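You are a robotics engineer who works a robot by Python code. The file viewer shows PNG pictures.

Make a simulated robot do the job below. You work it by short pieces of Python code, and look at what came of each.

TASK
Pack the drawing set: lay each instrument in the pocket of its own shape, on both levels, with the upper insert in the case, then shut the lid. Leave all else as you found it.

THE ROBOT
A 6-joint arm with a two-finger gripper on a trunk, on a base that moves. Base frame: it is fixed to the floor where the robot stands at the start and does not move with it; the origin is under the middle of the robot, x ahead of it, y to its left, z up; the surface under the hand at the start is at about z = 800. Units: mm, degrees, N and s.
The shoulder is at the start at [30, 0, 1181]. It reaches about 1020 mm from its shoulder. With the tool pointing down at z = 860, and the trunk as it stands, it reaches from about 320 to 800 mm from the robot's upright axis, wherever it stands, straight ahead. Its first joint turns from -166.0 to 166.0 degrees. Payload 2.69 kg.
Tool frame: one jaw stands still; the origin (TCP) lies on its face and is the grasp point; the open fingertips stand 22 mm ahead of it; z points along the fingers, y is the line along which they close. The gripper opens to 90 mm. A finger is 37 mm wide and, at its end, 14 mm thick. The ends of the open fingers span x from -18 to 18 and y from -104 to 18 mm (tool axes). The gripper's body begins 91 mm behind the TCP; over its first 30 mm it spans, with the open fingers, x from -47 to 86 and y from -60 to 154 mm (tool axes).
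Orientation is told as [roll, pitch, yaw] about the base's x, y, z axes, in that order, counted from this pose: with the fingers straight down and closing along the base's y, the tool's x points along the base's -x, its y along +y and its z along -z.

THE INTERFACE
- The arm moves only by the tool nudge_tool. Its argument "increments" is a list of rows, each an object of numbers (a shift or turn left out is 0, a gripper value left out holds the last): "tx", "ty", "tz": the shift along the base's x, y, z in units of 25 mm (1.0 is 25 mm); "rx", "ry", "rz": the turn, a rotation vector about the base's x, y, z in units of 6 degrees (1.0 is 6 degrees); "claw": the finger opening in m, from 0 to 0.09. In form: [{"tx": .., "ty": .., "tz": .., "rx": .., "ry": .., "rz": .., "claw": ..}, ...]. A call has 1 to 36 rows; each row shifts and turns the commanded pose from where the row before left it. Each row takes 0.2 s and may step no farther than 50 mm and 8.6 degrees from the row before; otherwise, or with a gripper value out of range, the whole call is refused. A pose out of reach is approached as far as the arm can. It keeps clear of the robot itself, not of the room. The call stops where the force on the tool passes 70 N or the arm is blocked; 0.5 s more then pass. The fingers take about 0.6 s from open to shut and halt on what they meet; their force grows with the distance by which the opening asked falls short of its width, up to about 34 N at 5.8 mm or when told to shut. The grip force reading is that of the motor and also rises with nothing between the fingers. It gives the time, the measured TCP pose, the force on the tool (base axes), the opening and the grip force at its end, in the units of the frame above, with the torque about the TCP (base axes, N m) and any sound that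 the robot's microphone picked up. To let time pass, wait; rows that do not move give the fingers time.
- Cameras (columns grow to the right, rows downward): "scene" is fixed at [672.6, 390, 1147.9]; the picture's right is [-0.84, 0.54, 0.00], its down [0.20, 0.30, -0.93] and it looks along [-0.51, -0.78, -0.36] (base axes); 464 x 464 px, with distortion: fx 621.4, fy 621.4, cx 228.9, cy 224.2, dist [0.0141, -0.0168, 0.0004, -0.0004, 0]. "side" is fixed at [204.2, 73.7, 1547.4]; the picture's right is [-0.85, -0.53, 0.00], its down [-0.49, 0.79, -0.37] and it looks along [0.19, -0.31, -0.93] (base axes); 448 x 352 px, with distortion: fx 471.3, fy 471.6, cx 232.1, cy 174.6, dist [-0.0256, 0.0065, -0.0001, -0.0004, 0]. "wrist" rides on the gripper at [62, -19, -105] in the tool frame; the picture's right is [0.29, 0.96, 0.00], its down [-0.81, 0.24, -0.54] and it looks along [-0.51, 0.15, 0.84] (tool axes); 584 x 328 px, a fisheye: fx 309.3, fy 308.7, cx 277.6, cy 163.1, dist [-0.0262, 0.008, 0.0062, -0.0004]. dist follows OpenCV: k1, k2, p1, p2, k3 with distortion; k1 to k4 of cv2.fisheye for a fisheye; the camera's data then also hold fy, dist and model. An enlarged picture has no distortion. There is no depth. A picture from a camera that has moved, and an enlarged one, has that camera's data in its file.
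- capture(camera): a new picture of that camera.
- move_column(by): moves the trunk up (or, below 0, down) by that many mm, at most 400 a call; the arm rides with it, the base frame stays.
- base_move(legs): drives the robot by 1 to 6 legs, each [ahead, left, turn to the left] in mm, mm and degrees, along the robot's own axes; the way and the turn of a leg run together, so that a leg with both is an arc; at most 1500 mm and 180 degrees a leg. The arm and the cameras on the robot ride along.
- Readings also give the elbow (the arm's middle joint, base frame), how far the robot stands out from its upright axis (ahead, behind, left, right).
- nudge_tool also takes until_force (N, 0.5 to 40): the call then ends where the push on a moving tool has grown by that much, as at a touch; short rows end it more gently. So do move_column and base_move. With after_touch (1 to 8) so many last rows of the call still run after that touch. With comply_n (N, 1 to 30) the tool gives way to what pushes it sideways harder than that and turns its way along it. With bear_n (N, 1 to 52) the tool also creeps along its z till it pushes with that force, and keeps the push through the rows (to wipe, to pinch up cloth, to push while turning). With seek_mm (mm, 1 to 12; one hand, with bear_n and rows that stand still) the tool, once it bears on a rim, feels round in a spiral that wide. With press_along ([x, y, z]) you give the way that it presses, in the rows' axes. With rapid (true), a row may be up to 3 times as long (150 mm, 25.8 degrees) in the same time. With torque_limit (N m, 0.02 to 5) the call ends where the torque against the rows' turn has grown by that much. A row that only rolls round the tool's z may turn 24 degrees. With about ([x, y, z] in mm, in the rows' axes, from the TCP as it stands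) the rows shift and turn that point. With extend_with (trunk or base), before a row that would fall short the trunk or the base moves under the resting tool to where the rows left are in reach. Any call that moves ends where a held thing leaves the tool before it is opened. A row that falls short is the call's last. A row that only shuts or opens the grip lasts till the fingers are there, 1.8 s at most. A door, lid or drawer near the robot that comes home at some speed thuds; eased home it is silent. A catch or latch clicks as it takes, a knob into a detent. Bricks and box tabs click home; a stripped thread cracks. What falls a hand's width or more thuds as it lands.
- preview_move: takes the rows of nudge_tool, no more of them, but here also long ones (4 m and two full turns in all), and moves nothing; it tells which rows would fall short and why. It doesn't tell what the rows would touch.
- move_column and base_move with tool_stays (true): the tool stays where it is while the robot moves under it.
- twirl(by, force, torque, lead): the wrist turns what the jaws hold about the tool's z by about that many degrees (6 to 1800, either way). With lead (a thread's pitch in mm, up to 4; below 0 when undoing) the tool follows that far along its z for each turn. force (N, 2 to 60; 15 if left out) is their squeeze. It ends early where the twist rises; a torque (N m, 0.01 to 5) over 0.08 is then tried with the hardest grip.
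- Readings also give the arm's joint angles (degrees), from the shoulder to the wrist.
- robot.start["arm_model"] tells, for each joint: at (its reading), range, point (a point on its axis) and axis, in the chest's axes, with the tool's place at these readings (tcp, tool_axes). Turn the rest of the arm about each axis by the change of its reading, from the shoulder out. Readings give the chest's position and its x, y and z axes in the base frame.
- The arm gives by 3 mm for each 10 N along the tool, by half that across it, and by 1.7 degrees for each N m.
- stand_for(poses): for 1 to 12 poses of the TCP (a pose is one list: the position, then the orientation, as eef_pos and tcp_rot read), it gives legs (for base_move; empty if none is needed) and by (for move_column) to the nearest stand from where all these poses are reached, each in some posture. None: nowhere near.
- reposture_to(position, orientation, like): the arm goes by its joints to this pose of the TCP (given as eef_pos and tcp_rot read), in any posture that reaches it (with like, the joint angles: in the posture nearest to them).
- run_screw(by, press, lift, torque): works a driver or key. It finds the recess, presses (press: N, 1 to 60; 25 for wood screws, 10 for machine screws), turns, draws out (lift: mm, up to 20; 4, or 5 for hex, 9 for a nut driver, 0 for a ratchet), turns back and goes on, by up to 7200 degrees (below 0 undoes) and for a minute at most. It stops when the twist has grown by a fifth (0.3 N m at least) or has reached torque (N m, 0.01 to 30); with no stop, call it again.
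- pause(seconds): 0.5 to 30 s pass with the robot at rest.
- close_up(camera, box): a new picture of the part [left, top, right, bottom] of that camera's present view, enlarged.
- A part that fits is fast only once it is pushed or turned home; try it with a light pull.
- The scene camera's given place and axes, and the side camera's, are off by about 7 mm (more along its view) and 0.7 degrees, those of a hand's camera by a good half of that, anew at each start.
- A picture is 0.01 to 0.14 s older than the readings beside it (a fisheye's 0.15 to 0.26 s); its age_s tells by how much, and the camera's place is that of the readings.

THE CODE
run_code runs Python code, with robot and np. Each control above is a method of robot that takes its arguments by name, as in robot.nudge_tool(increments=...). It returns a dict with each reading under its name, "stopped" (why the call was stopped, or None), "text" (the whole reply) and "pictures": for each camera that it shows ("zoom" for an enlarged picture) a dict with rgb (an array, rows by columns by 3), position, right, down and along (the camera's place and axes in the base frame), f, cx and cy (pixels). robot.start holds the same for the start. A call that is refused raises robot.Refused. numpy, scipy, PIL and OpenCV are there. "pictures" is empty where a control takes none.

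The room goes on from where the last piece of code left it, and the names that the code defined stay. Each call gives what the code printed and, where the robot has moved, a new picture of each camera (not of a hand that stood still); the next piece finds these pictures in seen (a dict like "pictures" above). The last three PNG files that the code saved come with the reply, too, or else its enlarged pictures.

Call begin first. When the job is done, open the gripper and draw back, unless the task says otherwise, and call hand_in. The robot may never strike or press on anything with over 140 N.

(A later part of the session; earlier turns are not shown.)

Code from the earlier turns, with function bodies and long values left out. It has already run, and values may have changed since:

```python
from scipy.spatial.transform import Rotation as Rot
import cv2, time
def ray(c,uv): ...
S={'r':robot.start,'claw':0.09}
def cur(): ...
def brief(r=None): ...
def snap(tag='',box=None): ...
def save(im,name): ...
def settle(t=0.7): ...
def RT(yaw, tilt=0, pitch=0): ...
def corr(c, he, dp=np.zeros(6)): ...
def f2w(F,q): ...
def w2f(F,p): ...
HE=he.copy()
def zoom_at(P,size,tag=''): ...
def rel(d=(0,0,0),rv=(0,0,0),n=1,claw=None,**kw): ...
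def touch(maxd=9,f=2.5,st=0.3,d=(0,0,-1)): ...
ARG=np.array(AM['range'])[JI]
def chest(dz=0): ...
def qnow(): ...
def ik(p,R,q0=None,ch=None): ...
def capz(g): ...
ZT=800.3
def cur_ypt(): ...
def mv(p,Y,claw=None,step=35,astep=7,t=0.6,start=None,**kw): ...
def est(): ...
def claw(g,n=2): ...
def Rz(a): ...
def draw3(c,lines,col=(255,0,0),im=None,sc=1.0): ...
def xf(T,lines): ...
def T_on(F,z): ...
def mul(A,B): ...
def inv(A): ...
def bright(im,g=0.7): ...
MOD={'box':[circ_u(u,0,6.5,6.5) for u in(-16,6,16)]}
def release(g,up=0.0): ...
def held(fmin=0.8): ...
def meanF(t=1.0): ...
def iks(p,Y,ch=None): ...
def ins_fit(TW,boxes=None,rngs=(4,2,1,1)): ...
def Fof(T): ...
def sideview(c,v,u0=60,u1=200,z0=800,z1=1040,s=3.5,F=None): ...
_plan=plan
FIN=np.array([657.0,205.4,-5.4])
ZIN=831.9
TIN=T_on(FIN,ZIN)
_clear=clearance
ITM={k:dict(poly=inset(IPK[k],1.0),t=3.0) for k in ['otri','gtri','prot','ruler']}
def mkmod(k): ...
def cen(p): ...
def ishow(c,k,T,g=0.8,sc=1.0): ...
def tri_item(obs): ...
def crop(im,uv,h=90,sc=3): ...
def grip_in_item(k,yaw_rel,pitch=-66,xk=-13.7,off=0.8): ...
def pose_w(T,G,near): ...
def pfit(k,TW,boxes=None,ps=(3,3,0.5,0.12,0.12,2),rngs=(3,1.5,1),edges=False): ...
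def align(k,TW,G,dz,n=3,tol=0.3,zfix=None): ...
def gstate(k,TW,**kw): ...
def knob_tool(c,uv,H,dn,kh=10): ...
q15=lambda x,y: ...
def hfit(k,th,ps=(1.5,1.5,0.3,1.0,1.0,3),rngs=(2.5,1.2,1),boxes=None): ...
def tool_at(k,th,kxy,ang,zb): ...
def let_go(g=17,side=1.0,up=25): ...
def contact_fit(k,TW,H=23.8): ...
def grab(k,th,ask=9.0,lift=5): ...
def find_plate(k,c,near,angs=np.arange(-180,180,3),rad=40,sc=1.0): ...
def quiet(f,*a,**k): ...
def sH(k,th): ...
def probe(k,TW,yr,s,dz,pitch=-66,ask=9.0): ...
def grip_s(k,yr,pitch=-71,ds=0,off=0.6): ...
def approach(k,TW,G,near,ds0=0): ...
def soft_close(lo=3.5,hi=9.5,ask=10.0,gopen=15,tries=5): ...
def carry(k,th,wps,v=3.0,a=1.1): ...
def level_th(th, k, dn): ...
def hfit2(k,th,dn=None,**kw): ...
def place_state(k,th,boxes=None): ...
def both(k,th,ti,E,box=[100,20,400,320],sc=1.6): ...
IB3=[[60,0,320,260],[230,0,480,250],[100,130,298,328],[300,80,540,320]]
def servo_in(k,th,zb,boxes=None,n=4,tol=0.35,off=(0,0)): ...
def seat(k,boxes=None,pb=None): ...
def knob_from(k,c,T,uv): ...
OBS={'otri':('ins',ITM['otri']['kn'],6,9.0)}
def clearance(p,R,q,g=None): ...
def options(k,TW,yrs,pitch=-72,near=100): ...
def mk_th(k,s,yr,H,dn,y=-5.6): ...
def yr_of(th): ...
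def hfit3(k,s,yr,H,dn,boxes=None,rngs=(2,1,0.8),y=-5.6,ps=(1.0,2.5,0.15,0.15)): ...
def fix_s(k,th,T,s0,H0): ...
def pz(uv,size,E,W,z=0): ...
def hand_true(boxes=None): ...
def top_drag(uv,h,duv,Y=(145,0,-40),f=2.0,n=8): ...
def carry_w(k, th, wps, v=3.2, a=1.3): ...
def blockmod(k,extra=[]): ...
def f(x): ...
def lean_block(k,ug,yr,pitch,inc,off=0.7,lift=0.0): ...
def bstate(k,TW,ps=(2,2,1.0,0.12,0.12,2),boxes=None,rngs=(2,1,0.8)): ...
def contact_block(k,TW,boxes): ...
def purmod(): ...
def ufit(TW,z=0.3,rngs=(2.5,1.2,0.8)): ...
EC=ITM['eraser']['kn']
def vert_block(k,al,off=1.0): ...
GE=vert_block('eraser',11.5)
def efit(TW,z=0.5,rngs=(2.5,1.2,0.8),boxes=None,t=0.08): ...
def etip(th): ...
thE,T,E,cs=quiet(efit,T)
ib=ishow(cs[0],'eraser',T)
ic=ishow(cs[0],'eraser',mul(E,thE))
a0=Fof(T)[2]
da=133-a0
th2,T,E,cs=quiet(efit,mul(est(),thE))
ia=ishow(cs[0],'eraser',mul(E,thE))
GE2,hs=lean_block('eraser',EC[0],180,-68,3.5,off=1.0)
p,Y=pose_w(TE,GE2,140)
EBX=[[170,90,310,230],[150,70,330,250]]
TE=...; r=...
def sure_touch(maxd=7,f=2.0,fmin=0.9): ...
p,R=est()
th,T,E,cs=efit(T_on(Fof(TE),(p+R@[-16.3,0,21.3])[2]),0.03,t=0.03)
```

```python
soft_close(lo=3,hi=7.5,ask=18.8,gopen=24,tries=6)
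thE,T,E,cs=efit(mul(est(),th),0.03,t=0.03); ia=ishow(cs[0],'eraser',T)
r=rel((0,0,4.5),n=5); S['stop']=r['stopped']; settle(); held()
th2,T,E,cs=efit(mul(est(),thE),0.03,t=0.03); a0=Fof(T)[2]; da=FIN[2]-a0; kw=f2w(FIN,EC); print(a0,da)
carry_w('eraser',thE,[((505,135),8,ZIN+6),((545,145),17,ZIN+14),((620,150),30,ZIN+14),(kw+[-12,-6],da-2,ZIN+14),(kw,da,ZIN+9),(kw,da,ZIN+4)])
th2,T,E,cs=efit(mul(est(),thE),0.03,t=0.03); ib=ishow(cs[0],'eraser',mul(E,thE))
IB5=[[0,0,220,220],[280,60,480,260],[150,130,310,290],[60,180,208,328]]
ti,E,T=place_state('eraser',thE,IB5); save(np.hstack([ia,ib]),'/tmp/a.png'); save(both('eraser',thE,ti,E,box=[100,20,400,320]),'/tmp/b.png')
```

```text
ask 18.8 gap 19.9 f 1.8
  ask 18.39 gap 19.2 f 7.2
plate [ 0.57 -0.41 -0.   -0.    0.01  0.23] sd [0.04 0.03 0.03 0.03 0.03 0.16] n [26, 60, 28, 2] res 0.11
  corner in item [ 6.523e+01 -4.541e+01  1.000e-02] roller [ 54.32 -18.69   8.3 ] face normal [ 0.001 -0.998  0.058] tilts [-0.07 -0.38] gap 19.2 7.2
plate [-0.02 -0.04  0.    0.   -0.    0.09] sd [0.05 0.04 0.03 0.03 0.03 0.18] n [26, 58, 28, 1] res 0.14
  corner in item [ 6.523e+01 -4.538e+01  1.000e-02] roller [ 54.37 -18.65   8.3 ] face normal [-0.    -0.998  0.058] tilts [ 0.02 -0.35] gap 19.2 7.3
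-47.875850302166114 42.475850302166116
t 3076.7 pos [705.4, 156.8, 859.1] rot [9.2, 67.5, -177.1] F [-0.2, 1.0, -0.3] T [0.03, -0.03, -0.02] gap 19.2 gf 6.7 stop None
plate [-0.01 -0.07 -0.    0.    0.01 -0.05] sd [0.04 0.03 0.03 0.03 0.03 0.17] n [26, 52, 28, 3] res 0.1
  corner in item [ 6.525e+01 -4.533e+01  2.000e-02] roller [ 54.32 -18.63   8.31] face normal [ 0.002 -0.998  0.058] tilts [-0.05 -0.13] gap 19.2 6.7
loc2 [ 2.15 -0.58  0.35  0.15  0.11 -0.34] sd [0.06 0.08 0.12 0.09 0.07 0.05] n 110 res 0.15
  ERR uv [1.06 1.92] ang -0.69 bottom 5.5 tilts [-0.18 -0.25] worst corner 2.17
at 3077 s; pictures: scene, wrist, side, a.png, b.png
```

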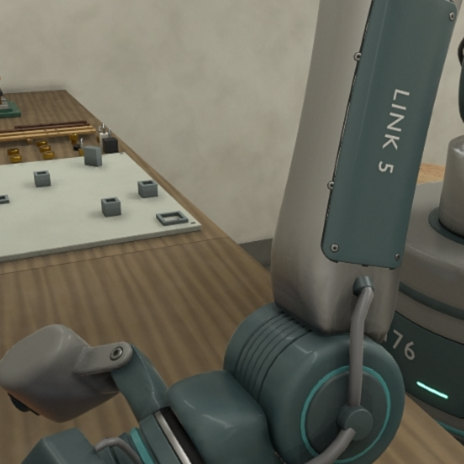

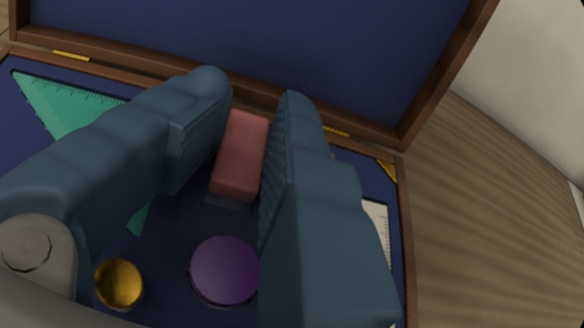

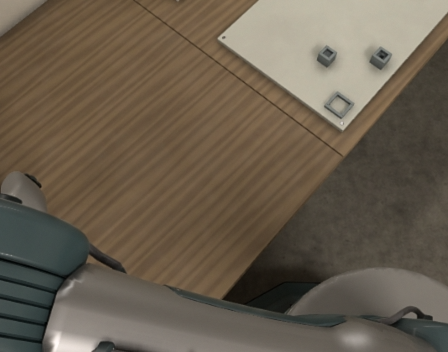

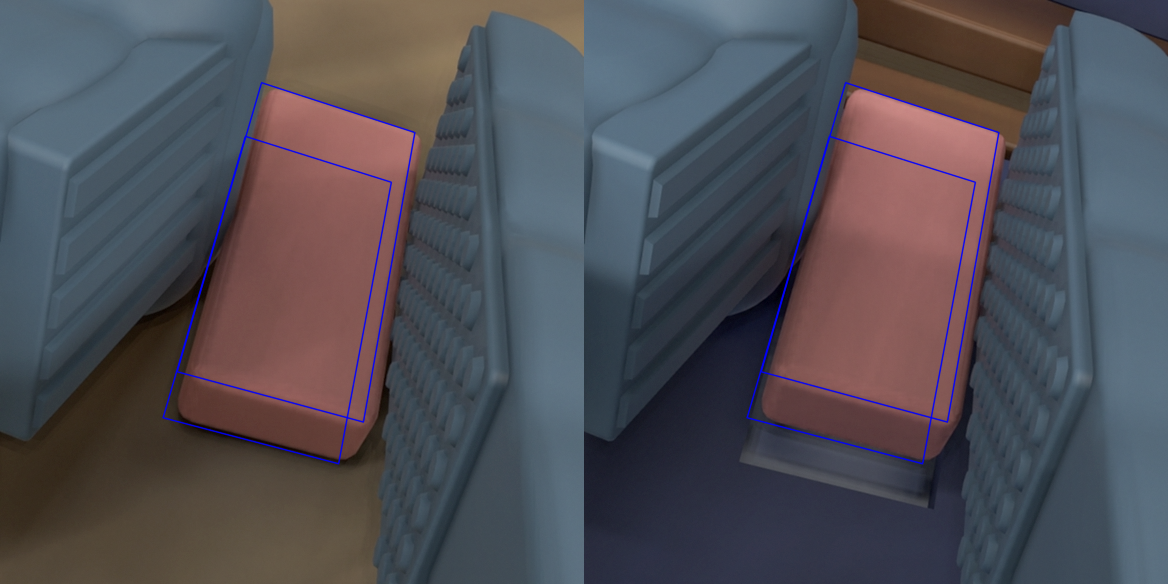

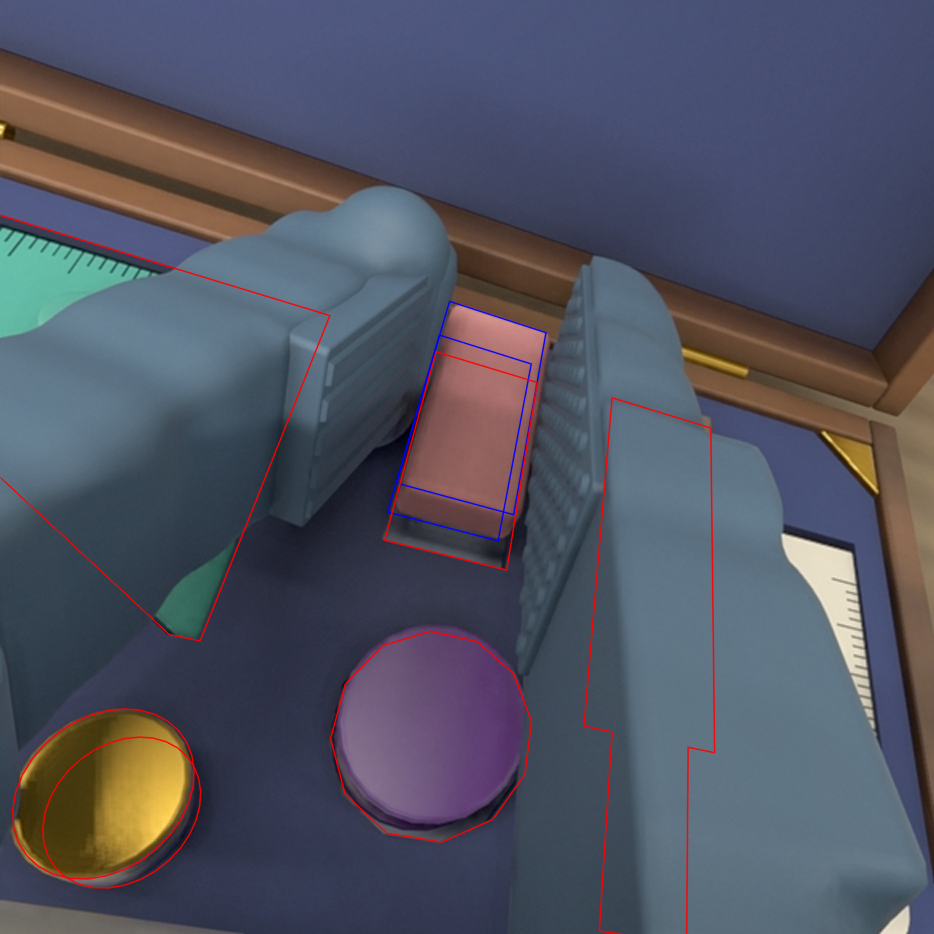

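```python
thE2=mul(thE,(np.array([0.1,-1.4,0]),np.eye(3)))
ti,E,T=servo_in('eraser',thE2,1.3,IB5,tol=0.3,n=5,off=(0,-0.3))
sure_touch(3.5,1.8,0.6); held()
ti,E,T=place_state('eraser',thE2,IB5); save(both('eraser',thE2,ti,E,box=[170,90,310,230]),'/tmp/a.png')
c=snap('',[185,140,285,240]); save(cv2.resize(bright(c['rgb'],0.55),None,fx=1.3,fy=1.3),'/tmp/b.png')
```

```text
err [1.15 0.82 4.2 ] rv [ 0.26 -0.19  0.69]
  err [-0.83  0.94  0.22] rv [-0.33  0.12 -0.01]
  err [-0.24 -0.17 -1.1 ] rv [-0.18  0.    0.16]
  err [-0.58 -0.55  0.25] rv [-0.31  0.17  0.  ]
  err [ 1.08  0.34 -0.3 ] rv [-0.1  -0.11  0.22]
  err [-0.39  0.44  0.1 ] rv [-0.15 -0.01 -0.4 ]
  touch True [0.1, -0.12, -0.14]
  touch True [-0.49, 0.3, 1.75]
loc2 [ 1.48 -0.7   0.55  0.02  0.12 -0.32] sd [0.04 0.13 0.12 0.1  0.07 0.07] n 113 res 0.12
  ERR uv [ 0.12 -0.2 ] ang 0.26 bottom -0.51 tilts [0.   0.03] worst corner 0.3
at 3092 s; pictures: scene, wrist, side, a.png, b.png
```

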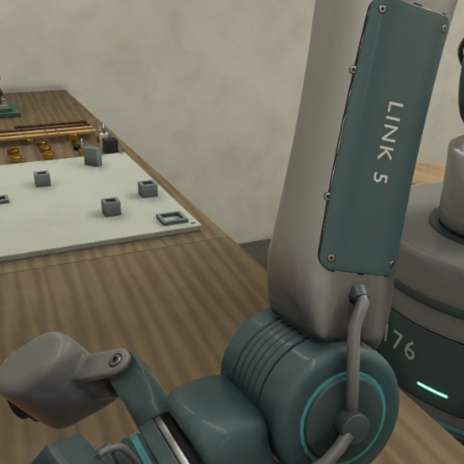

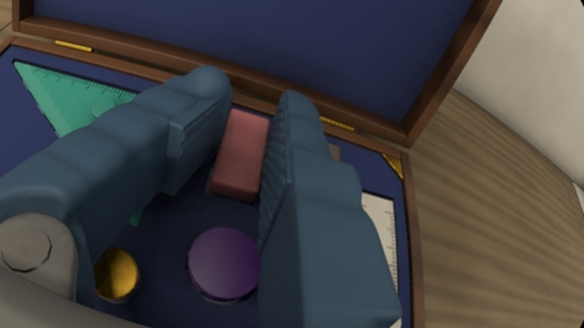

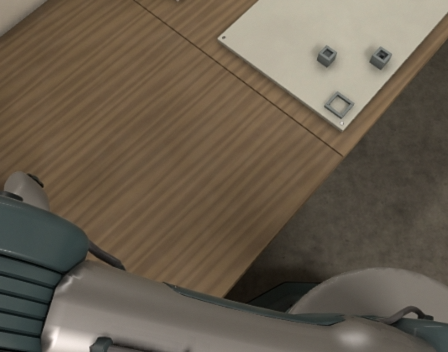

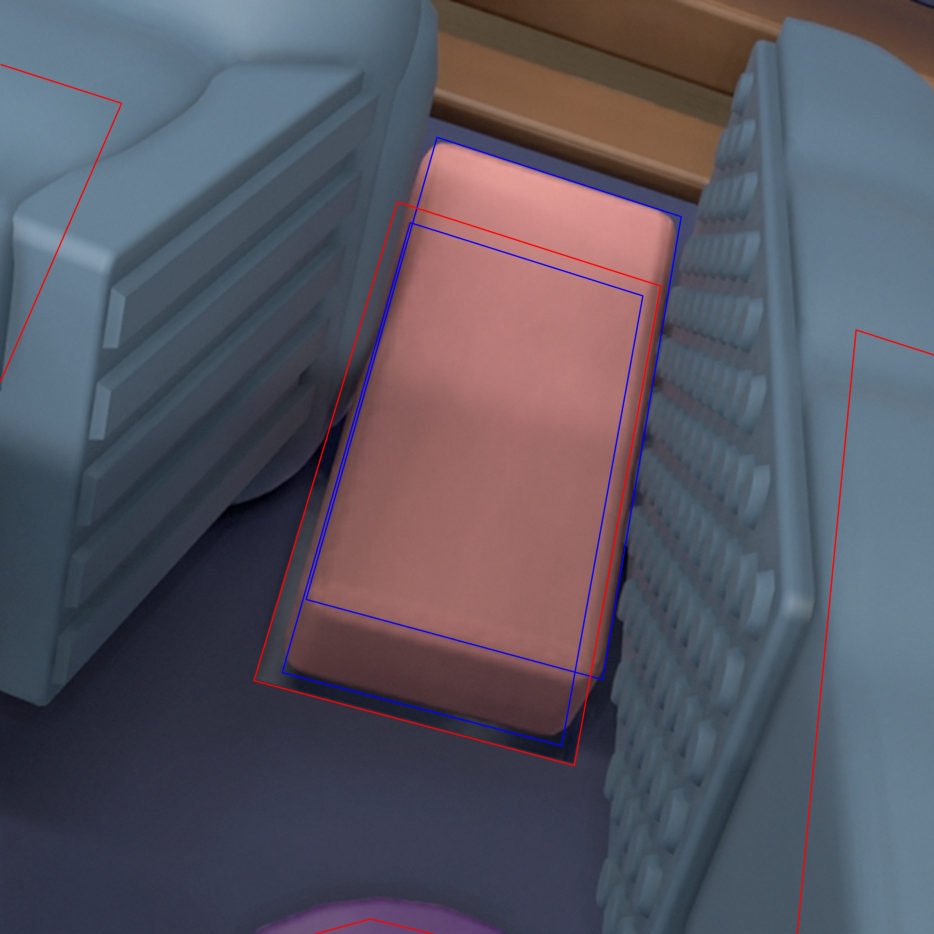

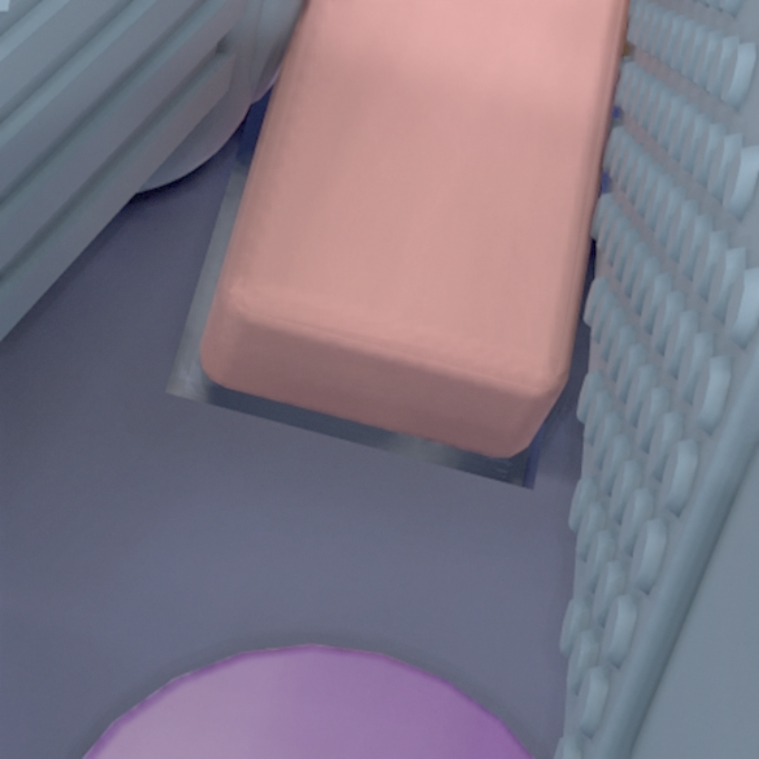

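```python
S['gheld']=None; S['stop']=None; claw(22.5,n=3); settle(); brief(); ia=bright(snap('',[170,90,310,230])['rgb'],0.6)
rel(cur()[1]@[0,0.6,0]+[0,0,4],n=4); rel((-10,0,24),n=5); settle(); OBS['eraser']=('ins',EC,22,6)
mv([560,150,900],[150,0,-68]); mv([520,110,900],[80,0,-50]); mv([540,30,885],[-40,0,-50]); mv([590,10,872],[-125,0,-72])
ti,E,cs=ins_fit(TIN,boxes=IB3,rngs=(3,1.5,1)); W=mul(E,ti); print(Fof(W))
c1=pz((35,-50),110,E,W); c2=pz((0,0),260,E,W)
def allmods(W):
    L=[]
    for k in ITM: L+=xf(mul(W,T_on([0,0,0],-4)),MOD[k][:1]+MOD[k][2:])
    return L
save(np.hstack([ia,bright(c2['rgb'])]),'/tmp/a.png'); save(np.hstack([cv2.resize(bright(c1['rgb']),None,fx=1.5,fy=1.5,interpolation=cv2.INTER_CUBIC),draw3(dict(c1,rgb=bright(c1['rgb'])),allmods(W),col=(255,0,0),sc=1.5)]),'/tmp/b.png')
```

```text
t 3093.2 pos [703.0, 156.3, 853.9] rot [8.4, 67.6, -176.9] F [-0.3, 0.1, 0.7] T [0.02, 0.0, 0.02] gap 21.9 gf 0.0 stop None
loc2 [ 1.18  0.07 -0.7  -0.02  0.02 -0.35] sd [0.15 0.2  0.17 0.02 0.03 0.04] n 304 res 0.25
[655.86242859 204.65215079  -5.04766689]
at 3111 s; pictures: scene, wrist, side, a.png, b.png
```

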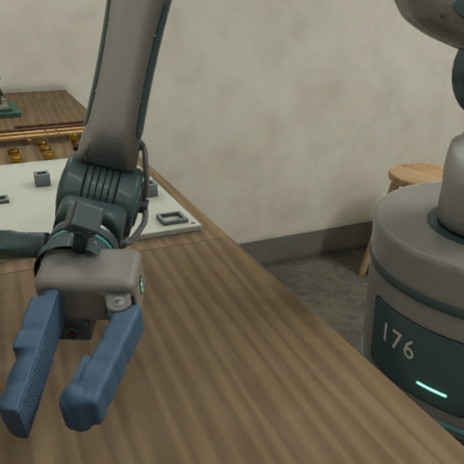

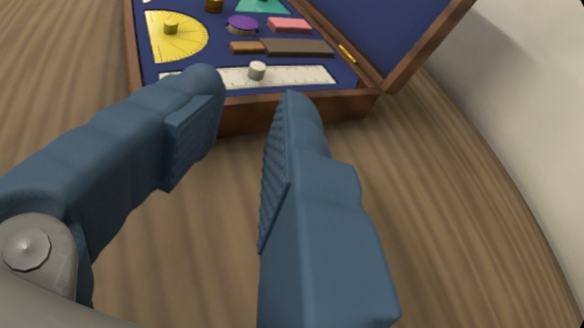

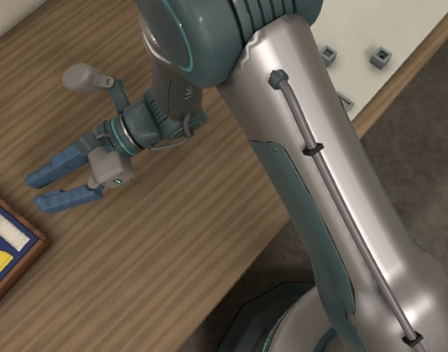

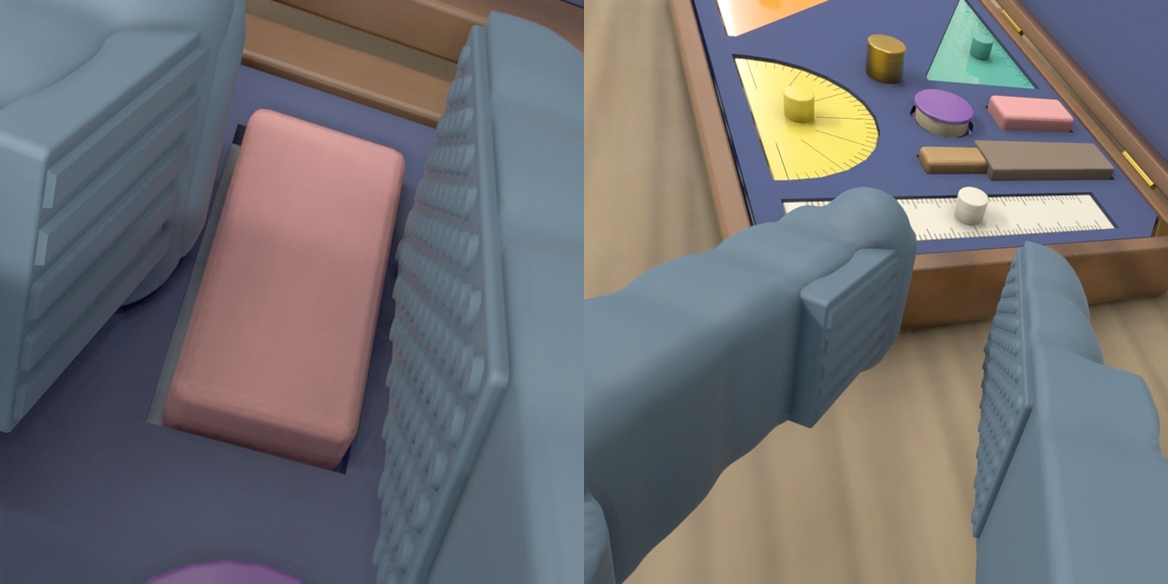

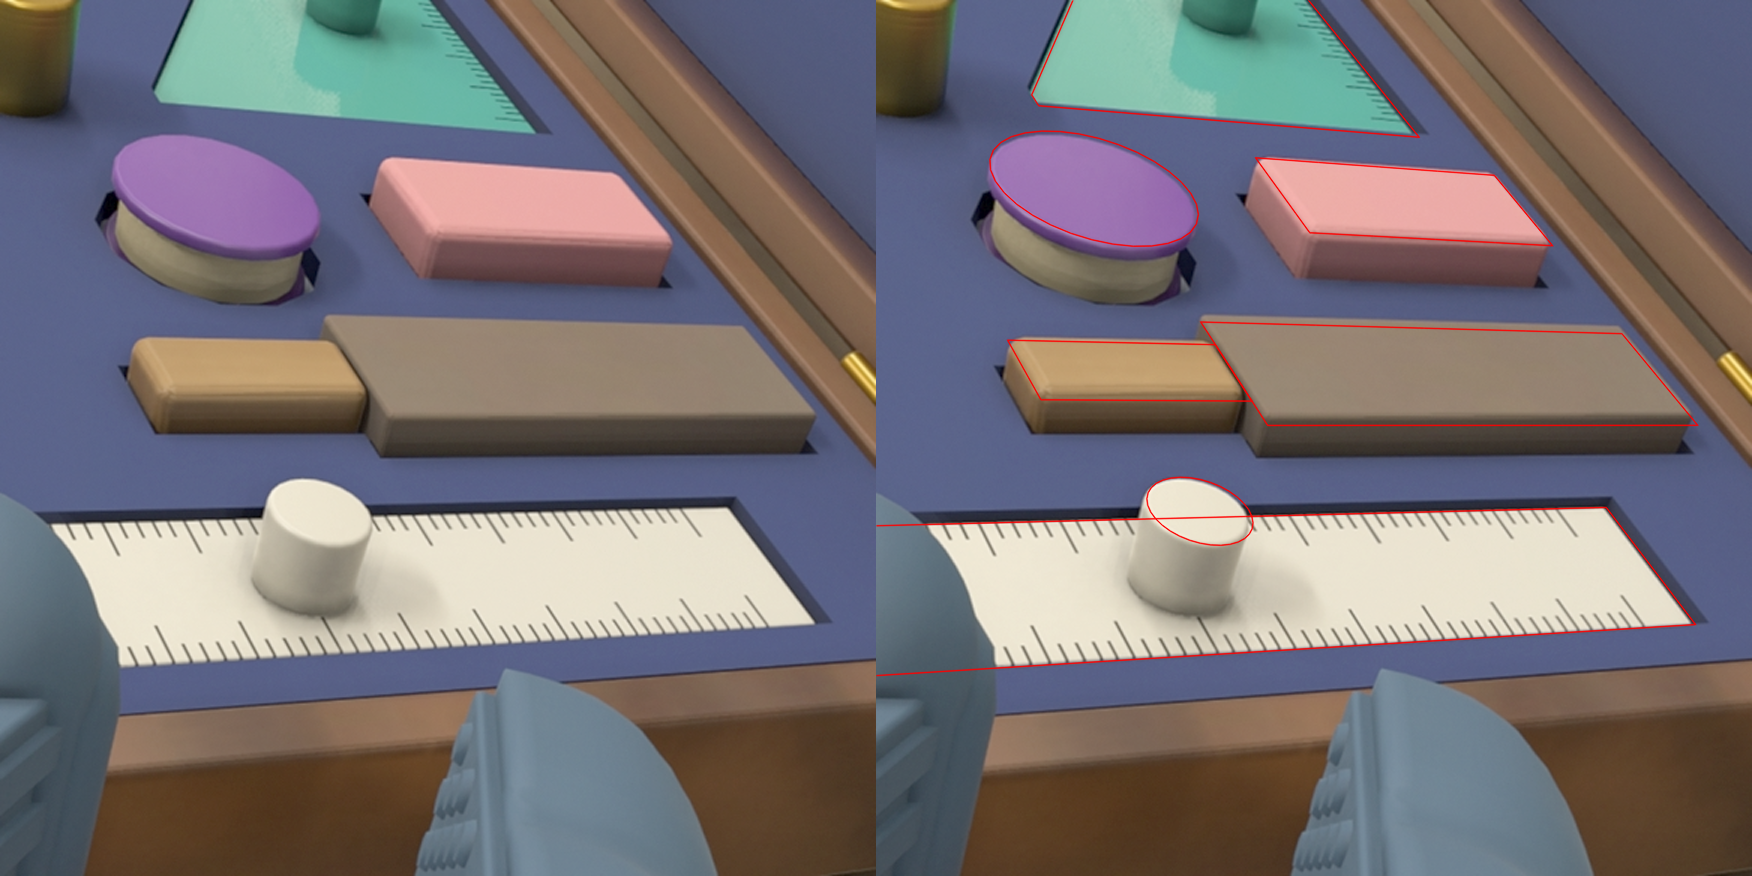

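```python
mv([560,40,930],[-125,0,-60]); mv([540,110,975],[-140,0,-50]); cO=corr(snap('',[60,0,388,328]),HE)
mv([700,-130,1050],[-100,0,-70]); VL=corr(snap(),HE)
save(np.hstack([bright(cO['rgb']),cv2.resize(bright(VL['rgb']),None,fx=584/328,fy=584/328,interpolation=cv2.INTER_CUBIC)]),'/tmp/a.png')
VLz=corr(zoom_at([*f2w(FIN,[155,-138]),1010],90),HE); VLh=corr(zoom_at([*f2w(FIN,[105,-138]),845],90),HE)
save(np.hstack([sideview(VLz,-138.5,110,200,970,1050,s=7),sideview(VLh,-138.5,70,160,800,880,s=7)]),'/tmp/b.png'); print(w2f(FIN,VL['position']),VL['position'][2])
```

```text
[  51.70978091 -412.64383984] 1141.968493456158
at 3117 s; pictures: scene, wrist, side, a.png, b.png
```

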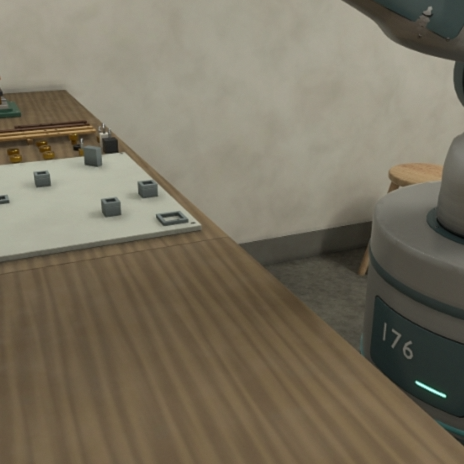

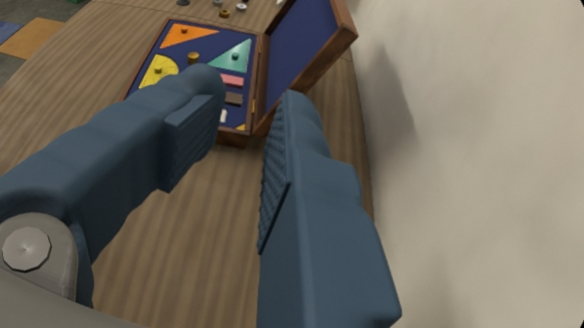

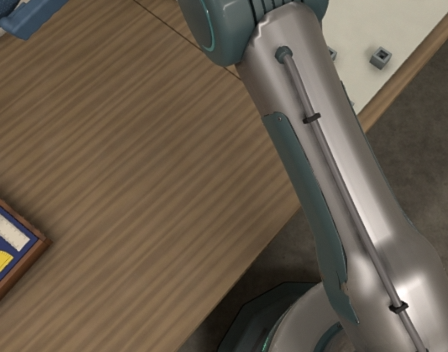

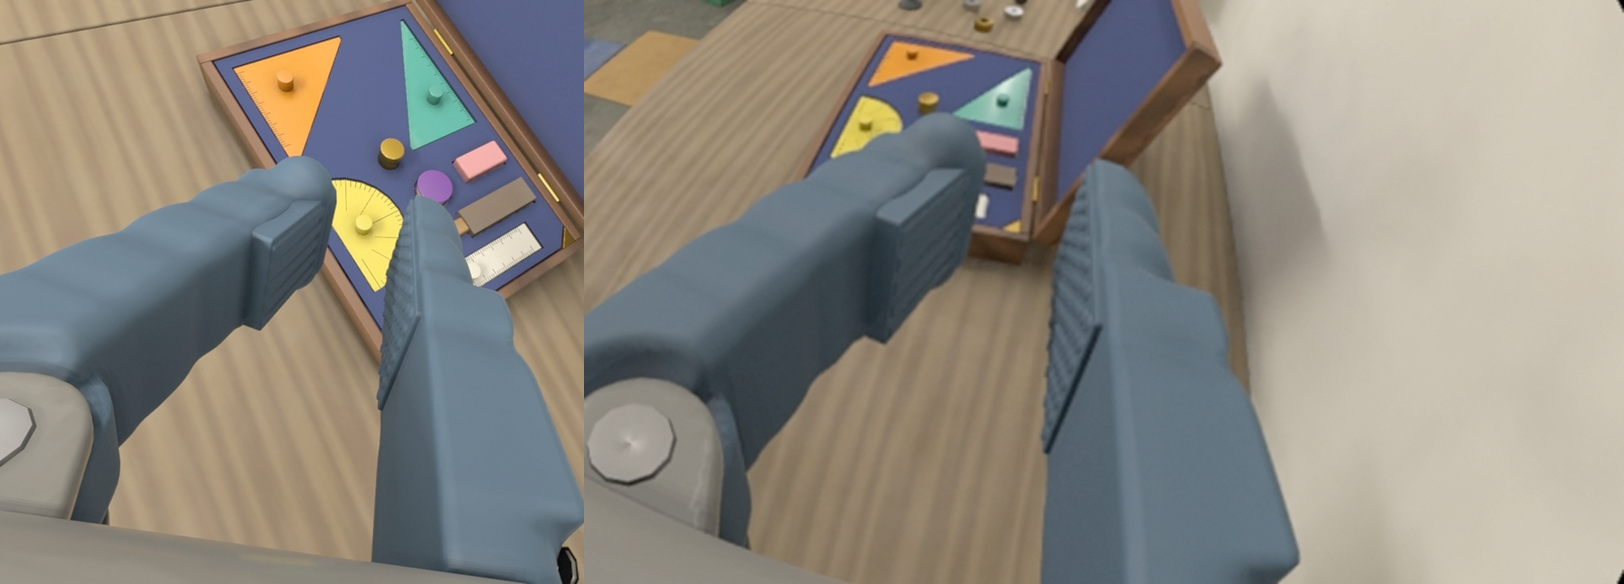

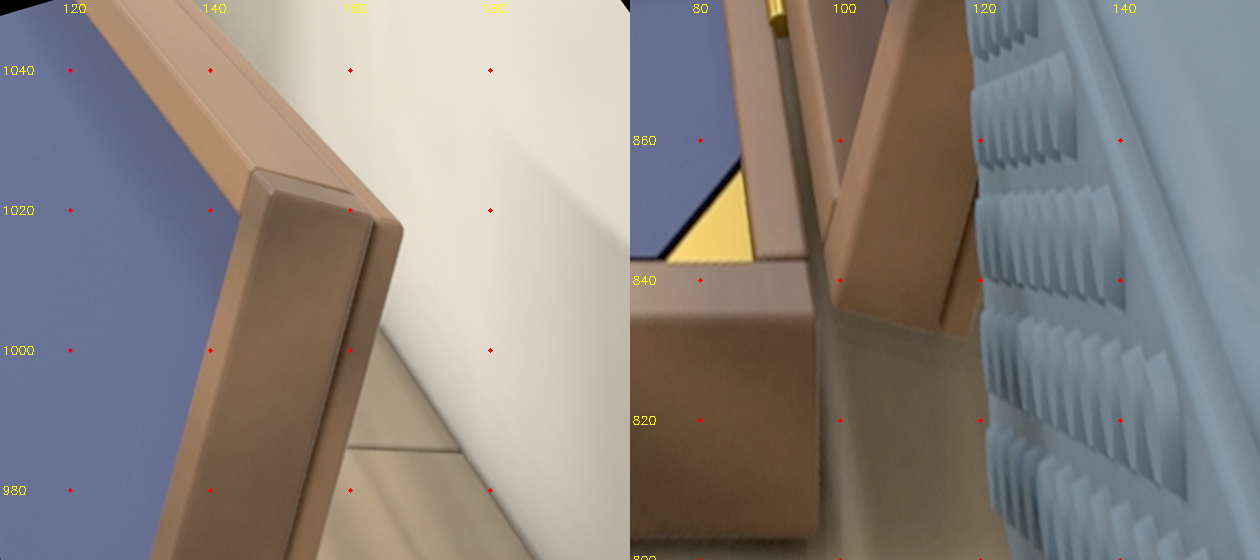

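```python
import inspect
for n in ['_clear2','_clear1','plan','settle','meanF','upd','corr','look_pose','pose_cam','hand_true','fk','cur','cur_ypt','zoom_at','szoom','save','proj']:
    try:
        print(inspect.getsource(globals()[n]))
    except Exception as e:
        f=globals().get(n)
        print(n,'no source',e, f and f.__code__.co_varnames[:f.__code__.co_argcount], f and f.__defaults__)
brief(); print(S['r']['text'])
a=robot.capture(camera='scene')['pictures']['scene']; b=robot.capture(camera='side')['pictures']['side']; w=snap()
from PIL import Image
Image.fromarray(cv2.resize(a['rgb'],None,fx=2,fy=2,interpolation=cv2.INTER_CUBIC)).save('a.png')
Image.fromarray(cv2.resize(b['rgb'],None,fx=2,fy=2,interpolation=cv2.INTER_CUBIC)).save('b.png')
Image.fromarray(cv2.resize(w['rgb'],None,fx=2,fy=2,interpolation=cv2.INTER_CUBIC)).save('c.png')
```

```text
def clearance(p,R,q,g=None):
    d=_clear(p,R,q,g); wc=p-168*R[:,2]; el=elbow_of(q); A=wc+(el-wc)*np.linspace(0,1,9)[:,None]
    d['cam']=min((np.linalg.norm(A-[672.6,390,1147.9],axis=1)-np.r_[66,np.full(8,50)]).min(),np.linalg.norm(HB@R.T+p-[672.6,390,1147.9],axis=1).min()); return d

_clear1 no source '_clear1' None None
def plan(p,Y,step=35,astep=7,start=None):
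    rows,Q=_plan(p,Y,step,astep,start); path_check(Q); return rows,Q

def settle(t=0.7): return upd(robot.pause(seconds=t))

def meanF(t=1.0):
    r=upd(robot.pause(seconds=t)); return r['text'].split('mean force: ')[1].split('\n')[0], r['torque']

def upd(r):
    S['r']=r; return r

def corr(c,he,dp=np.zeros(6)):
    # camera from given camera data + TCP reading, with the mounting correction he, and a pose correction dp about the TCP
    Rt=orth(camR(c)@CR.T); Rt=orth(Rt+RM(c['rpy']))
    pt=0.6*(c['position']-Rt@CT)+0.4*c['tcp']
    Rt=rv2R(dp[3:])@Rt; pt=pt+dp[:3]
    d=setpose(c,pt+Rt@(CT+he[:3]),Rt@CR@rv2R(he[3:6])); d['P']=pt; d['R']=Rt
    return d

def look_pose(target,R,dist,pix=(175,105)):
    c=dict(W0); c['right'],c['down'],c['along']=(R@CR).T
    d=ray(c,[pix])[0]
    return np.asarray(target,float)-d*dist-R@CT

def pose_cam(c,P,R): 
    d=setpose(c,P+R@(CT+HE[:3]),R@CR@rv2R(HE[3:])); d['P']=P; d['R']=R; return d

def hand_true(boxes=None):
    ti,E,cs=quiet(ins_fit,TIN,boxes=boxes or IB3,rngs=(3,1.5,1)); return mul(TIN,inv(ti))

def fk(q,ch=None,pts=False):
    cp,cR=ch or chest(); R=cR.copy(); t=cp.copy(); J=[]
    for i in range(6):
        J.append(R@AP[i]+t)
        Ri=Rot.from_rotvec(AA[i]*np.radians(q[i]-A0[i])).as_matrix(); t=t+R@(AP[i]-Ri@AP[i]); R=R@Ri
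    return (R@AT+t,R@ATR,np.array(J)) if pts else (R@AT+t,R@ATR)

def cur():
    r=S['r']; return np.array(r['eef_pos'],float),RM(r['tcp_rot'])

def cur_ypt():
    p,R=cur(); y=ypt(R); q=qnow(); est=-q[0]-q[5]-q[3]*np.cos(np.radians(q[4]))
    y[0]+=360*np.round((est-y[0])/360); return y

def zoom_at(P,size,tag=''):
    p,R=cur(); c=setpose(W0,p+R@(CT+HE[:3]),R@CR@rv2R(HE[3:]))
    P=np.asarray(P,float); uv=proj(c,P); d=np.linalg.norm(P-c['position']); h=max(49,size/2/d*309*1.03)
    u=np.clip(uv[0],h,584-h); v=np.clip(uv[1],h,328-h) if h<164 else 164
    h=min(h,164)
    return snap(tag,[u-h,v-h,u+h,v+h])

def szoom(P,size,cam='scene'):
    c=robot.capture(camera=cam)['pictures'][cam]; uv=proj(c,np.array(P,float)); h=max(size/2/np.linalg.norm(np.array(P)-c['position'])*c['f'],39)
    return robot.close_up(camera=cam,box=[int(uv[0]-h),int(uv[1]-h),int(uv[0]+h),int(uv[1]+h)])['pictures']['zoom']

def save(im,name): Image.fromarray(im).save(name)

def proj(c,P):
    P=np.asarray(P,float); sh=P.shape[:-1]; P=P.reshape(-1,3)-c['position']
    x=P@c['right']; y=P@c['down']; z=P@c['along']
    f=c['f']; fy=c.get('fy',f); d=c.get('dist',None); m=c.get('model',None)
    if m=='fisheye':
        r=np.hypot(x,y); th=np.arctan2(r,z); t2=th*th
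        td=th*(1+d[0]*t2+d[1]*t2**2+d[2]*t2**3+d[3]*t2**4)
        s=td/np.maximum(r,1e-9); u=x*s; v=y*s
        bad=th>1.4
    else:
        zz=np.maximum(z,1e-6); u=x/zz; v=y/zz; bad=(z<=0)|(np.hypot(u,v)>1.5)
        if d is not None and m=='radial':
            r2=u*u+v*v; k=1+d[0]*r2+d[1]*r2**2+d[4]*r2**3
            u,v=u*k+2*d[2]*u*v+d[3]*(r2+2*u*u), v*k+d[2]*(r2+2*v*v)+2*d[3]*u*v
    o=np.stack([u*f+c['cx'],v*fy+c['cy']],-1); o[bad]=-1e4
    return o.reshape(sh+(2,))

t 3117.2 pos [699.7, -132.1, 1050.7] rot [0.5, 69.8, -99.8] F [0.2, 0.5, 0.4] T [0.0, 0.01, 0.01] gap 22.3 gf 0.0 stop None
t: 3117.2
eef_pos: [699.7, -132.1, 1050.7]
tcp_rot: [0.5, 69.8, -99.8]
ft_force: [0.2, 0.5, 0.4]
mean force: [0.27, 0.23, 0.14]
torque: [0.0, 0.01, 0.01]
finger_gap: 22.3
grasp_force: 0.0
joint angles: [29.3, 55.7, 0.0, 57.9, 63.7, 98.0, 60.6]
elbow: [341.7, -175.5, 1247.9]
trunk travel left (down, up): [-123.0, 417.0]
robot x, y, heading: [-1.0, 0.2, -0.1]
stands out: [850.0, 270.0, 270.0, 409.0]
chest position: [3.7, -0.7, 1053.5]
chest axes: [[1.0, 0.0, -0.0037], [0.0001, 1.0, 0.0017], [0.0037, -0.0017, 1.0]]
at 3117 s; pictures: a.png, b.png, c.png
```

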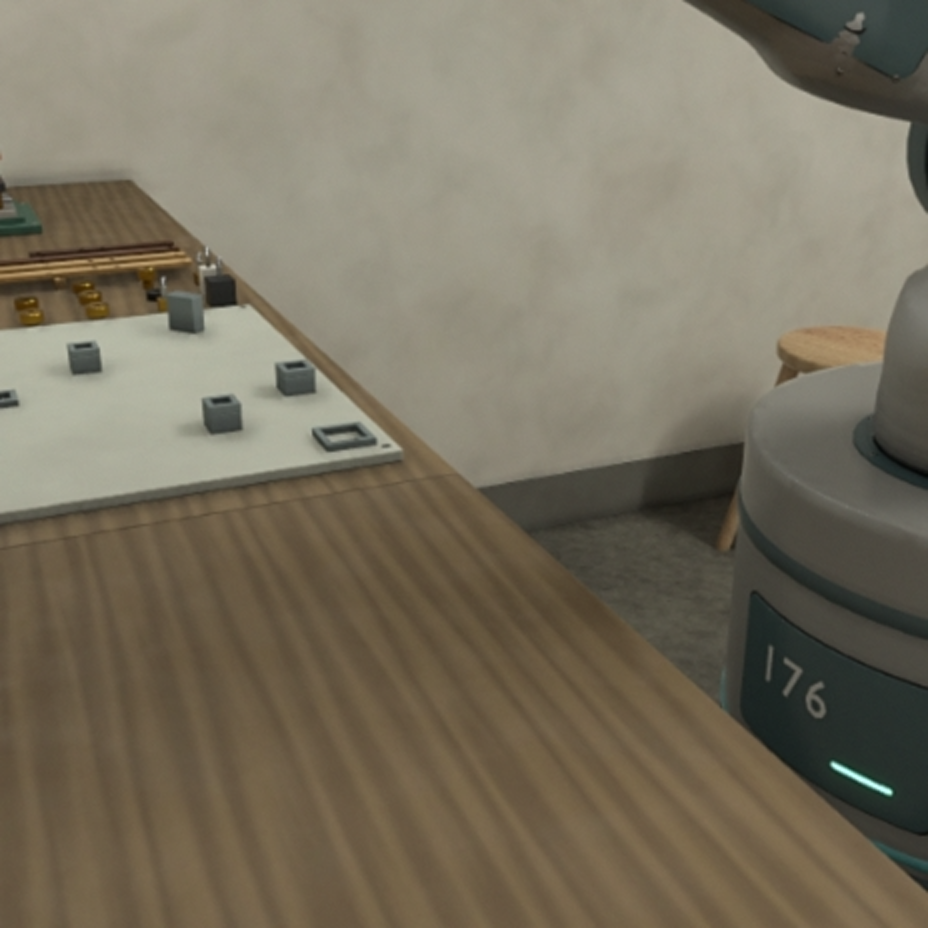

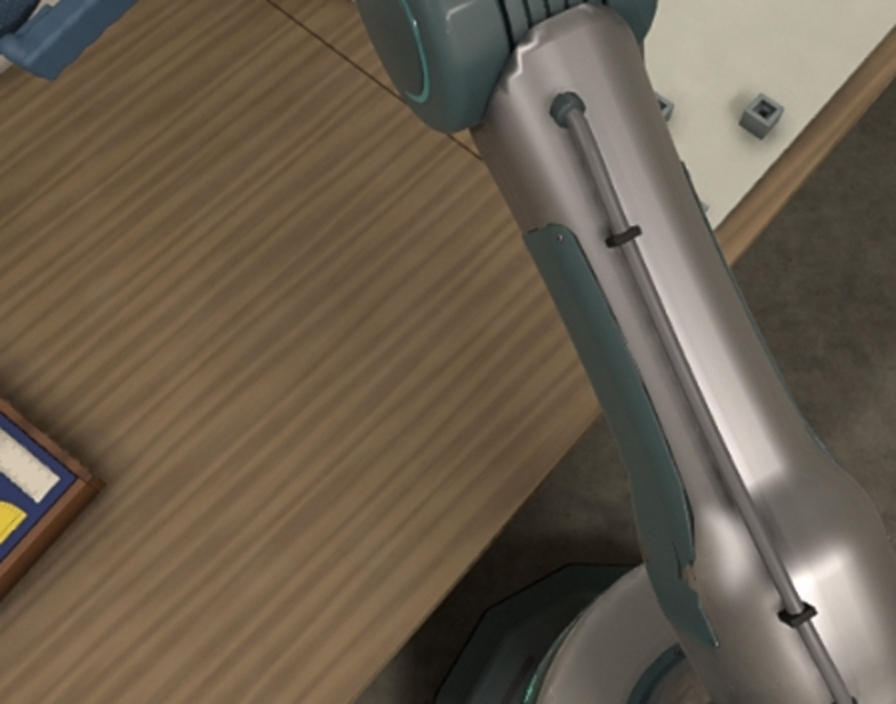

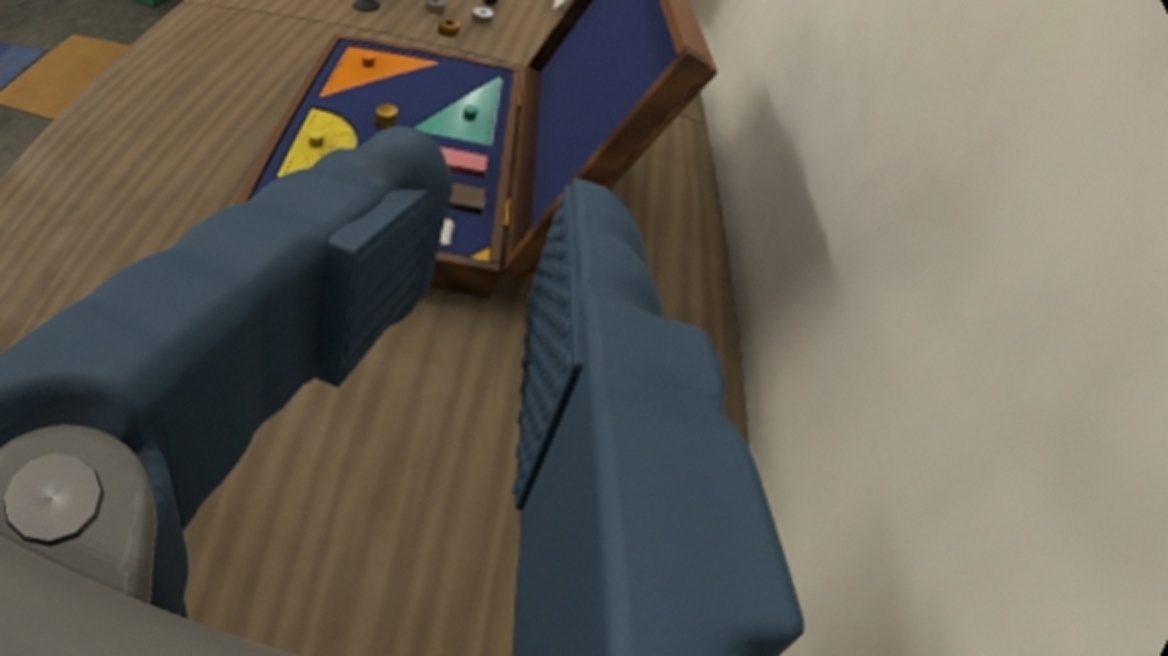

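```python
c=corr(w,HE)
for px in [(700,100),(722,215),(735,300),(746,400)]:
    d=ray(c,[(px[0]/2-0.25,px[1]/2-0.25)])[0]; t=(ZT-c['position'][2])/d[2]; print('table back edge',np.round(c['position']+d*t))
print(ARG, chest()[0], qnow())
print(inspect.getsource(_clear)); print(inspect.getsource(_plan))
HNG=np.array([97.5,833.5]); LL=196.; LD=20.
def lid_ab(th):
    t=np.radians(th); return np.array([-np.cos(t),np.sin(t)]),np.array([np.sin(t),np.cos(t)])
def tool_uz(tilt):
    t=np.radians(tilt); z=np.array([-np.sin(t),-np.cos(t)]); y=np.array([-np.cos(t),np.sin(t)]); return y,z
VL=-40
def uz2w(uz,v=None): return np.r_[f2w(FIN,[uz[0],VL if v is None else v]),uz[1]]
R=RT(84.6,-30,0); print(R[:,1],R[:,2],tool_uz(-30))
def tilt_of(th): return np.interp(th,[0,20,45,60,82,105],[-35,-38,-36,-28,-10,0])
q=None
for th in range(105,-1,-7):
    d,n=lid_ab(th); cn=HNG+LL*d; p=uz2w(cn); Y=[84.6,tilt_of(th),0]
    if q is None:
        print(iks(p,Y)); q=iks(p,Y)[0]
    q,e=ik(p,RT(*Y),q); print(th,np.round(p),np.round(Y[1]),np.round(q),round(e,2),{k:round(v) for k,v in clearance(p,RT(*Y),q).items()})
```

```text
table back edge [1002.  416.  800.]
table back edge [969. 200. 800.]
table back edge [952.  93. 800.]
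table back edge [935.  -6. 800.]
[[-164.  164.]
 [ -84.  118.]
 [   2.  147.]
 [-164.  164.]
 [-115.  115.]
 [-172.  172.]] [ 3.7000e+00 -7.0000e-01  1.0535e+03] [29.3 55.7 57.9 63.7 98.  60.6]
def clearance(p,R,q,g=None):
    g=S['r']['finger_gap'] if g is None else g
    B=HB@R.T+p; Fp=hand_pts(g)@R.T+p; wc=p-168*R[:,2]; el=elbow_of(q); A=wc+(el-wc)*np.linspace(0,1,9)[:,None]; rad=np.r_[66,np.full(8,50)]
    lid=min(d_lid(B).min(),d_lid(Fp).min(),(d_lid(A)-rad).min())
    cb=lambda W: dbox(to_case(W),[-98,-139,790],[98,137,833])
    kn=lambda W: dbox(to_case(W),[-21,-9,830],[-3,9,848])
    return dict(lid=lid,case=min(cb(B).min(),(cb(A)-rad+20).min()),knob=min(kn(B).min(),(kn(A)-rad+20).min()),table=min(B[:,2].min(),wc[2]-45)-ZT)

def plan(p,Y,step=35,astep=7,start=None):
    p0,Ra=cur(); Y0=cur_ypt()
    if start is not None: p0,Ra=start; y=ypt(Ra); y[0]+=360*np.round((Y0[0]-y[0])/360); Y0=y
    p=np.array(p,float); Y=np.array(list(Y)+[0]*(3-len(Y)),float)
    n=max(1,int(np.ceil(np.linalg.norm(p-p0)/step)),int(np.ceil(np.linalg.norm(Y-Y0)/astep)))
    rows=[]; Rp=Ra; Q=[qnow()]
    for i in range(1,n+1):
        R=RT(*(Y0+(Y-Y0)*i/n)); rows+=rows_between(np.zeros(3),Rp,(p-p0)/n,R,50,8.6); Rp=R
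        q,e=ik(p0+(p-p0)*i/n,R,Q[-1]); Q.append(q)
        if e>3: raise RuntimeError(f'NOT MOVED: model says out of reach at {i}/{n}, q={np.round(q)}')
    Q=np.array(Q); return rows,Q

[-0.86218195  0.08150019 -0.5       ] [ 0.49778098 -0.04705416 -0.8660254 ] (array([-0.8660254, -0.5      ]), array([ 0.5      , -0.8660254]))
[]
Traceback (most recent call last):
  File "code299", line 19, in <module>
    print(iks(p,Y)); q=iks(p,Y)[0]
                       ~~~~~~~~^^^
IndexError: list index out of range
at 3117 s; pictures: none, as the robot has not moved
```

```python
cp0,cR0=chest()
for dz in [0,-60,-110,60,120]:
    ch=(cp0+[0,0,dz],cR0)
    for v in [-40,-90]:
        for tl in [0,-8,-15,-25]:
            d,n=lid_ab(105); p=uz2w(HNG+LL*d+[0,25],v)
            print(dz,v,tl,iks(p,[84.6,tl,0],ch))
```

```text
0 -40 0 []
0 -40 -8 []
0 -40 -15 [[-12, 53, 41, -5, 72, -71]]
0 -40 -25 [[-13, 45, 59, -10, 53, -67]]
0 -90 0 []
0 -90 -8 [[-8, 58, 30, -2, 84, -76]]
0 -90 -15 [[-9, 50, 48, -4, 68, -75]]
0 -90 -25 [[-9, 42, 63, -8, 50, -71]]
-60 -40 0 []
-60 -40 -8 []
-60 -40 -15 [[-12, 56, 25, -5, 84, -72]]
-60 -40 -25 [[-13, 44, 51, -9, 61, -69]]
-60 -90 0 []
-60 -90 -8 []
-60 -90 -15 [[-9, 51, 36, -4, 78, -76]]
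-60 -90 -25 [[-9, 41, 56, -7, 58, -73]]
-110 -40 0 []
-110 -40 -8 []
-110 -40 -15 []
-110 -40 -25 [[-13, 45, 41, -8, 70, -70]]
-110 -90 0 []
-110 -90 -8 []
-110 -90 -15 []
-110 -90 -25 [[-9, 42, 48, -7, 66, -74]]
60 -40 0 []
60 -40 -8 [[-12, 62, 33, -2, 78, -72]]
60 -40 -15 [[-12, 54, 49, -5, 63, -70]]
60 -40 -25 [[-13, 47, 64, -11, 46, -65]]
60 -90 0 []
60 -90 -8 [[-8, 57, 41, -2, 74, -76]]
60 -90 -15 [[-9, 51, 55, -4, 60, -74]]
60 -90 -25 [[-9, 45, 68, -9, 43, -70]]
120 -40 0 []
120 -40 -8 [[-12, 62, 40, -3, 70, -72]]
120 -40 -15 [[-12, 56, 53, -6, 56, -70]]
120 -40 -25 [[-13, 50, 67, -12, 39, -63]]
120 -90 0 [[-8, 70, 24, 0, 86, -77]]
120 -90 -8 [[-8, 59, 47, -2, 66, -76]]
120 -90 -15 [[-9, 53, 59, -5, 53, -74]]
120 -90 -25 [[-9, 48, 72, -11, 36, -68]]
at 3117 s; pictures: none, as the robot has not moved
```

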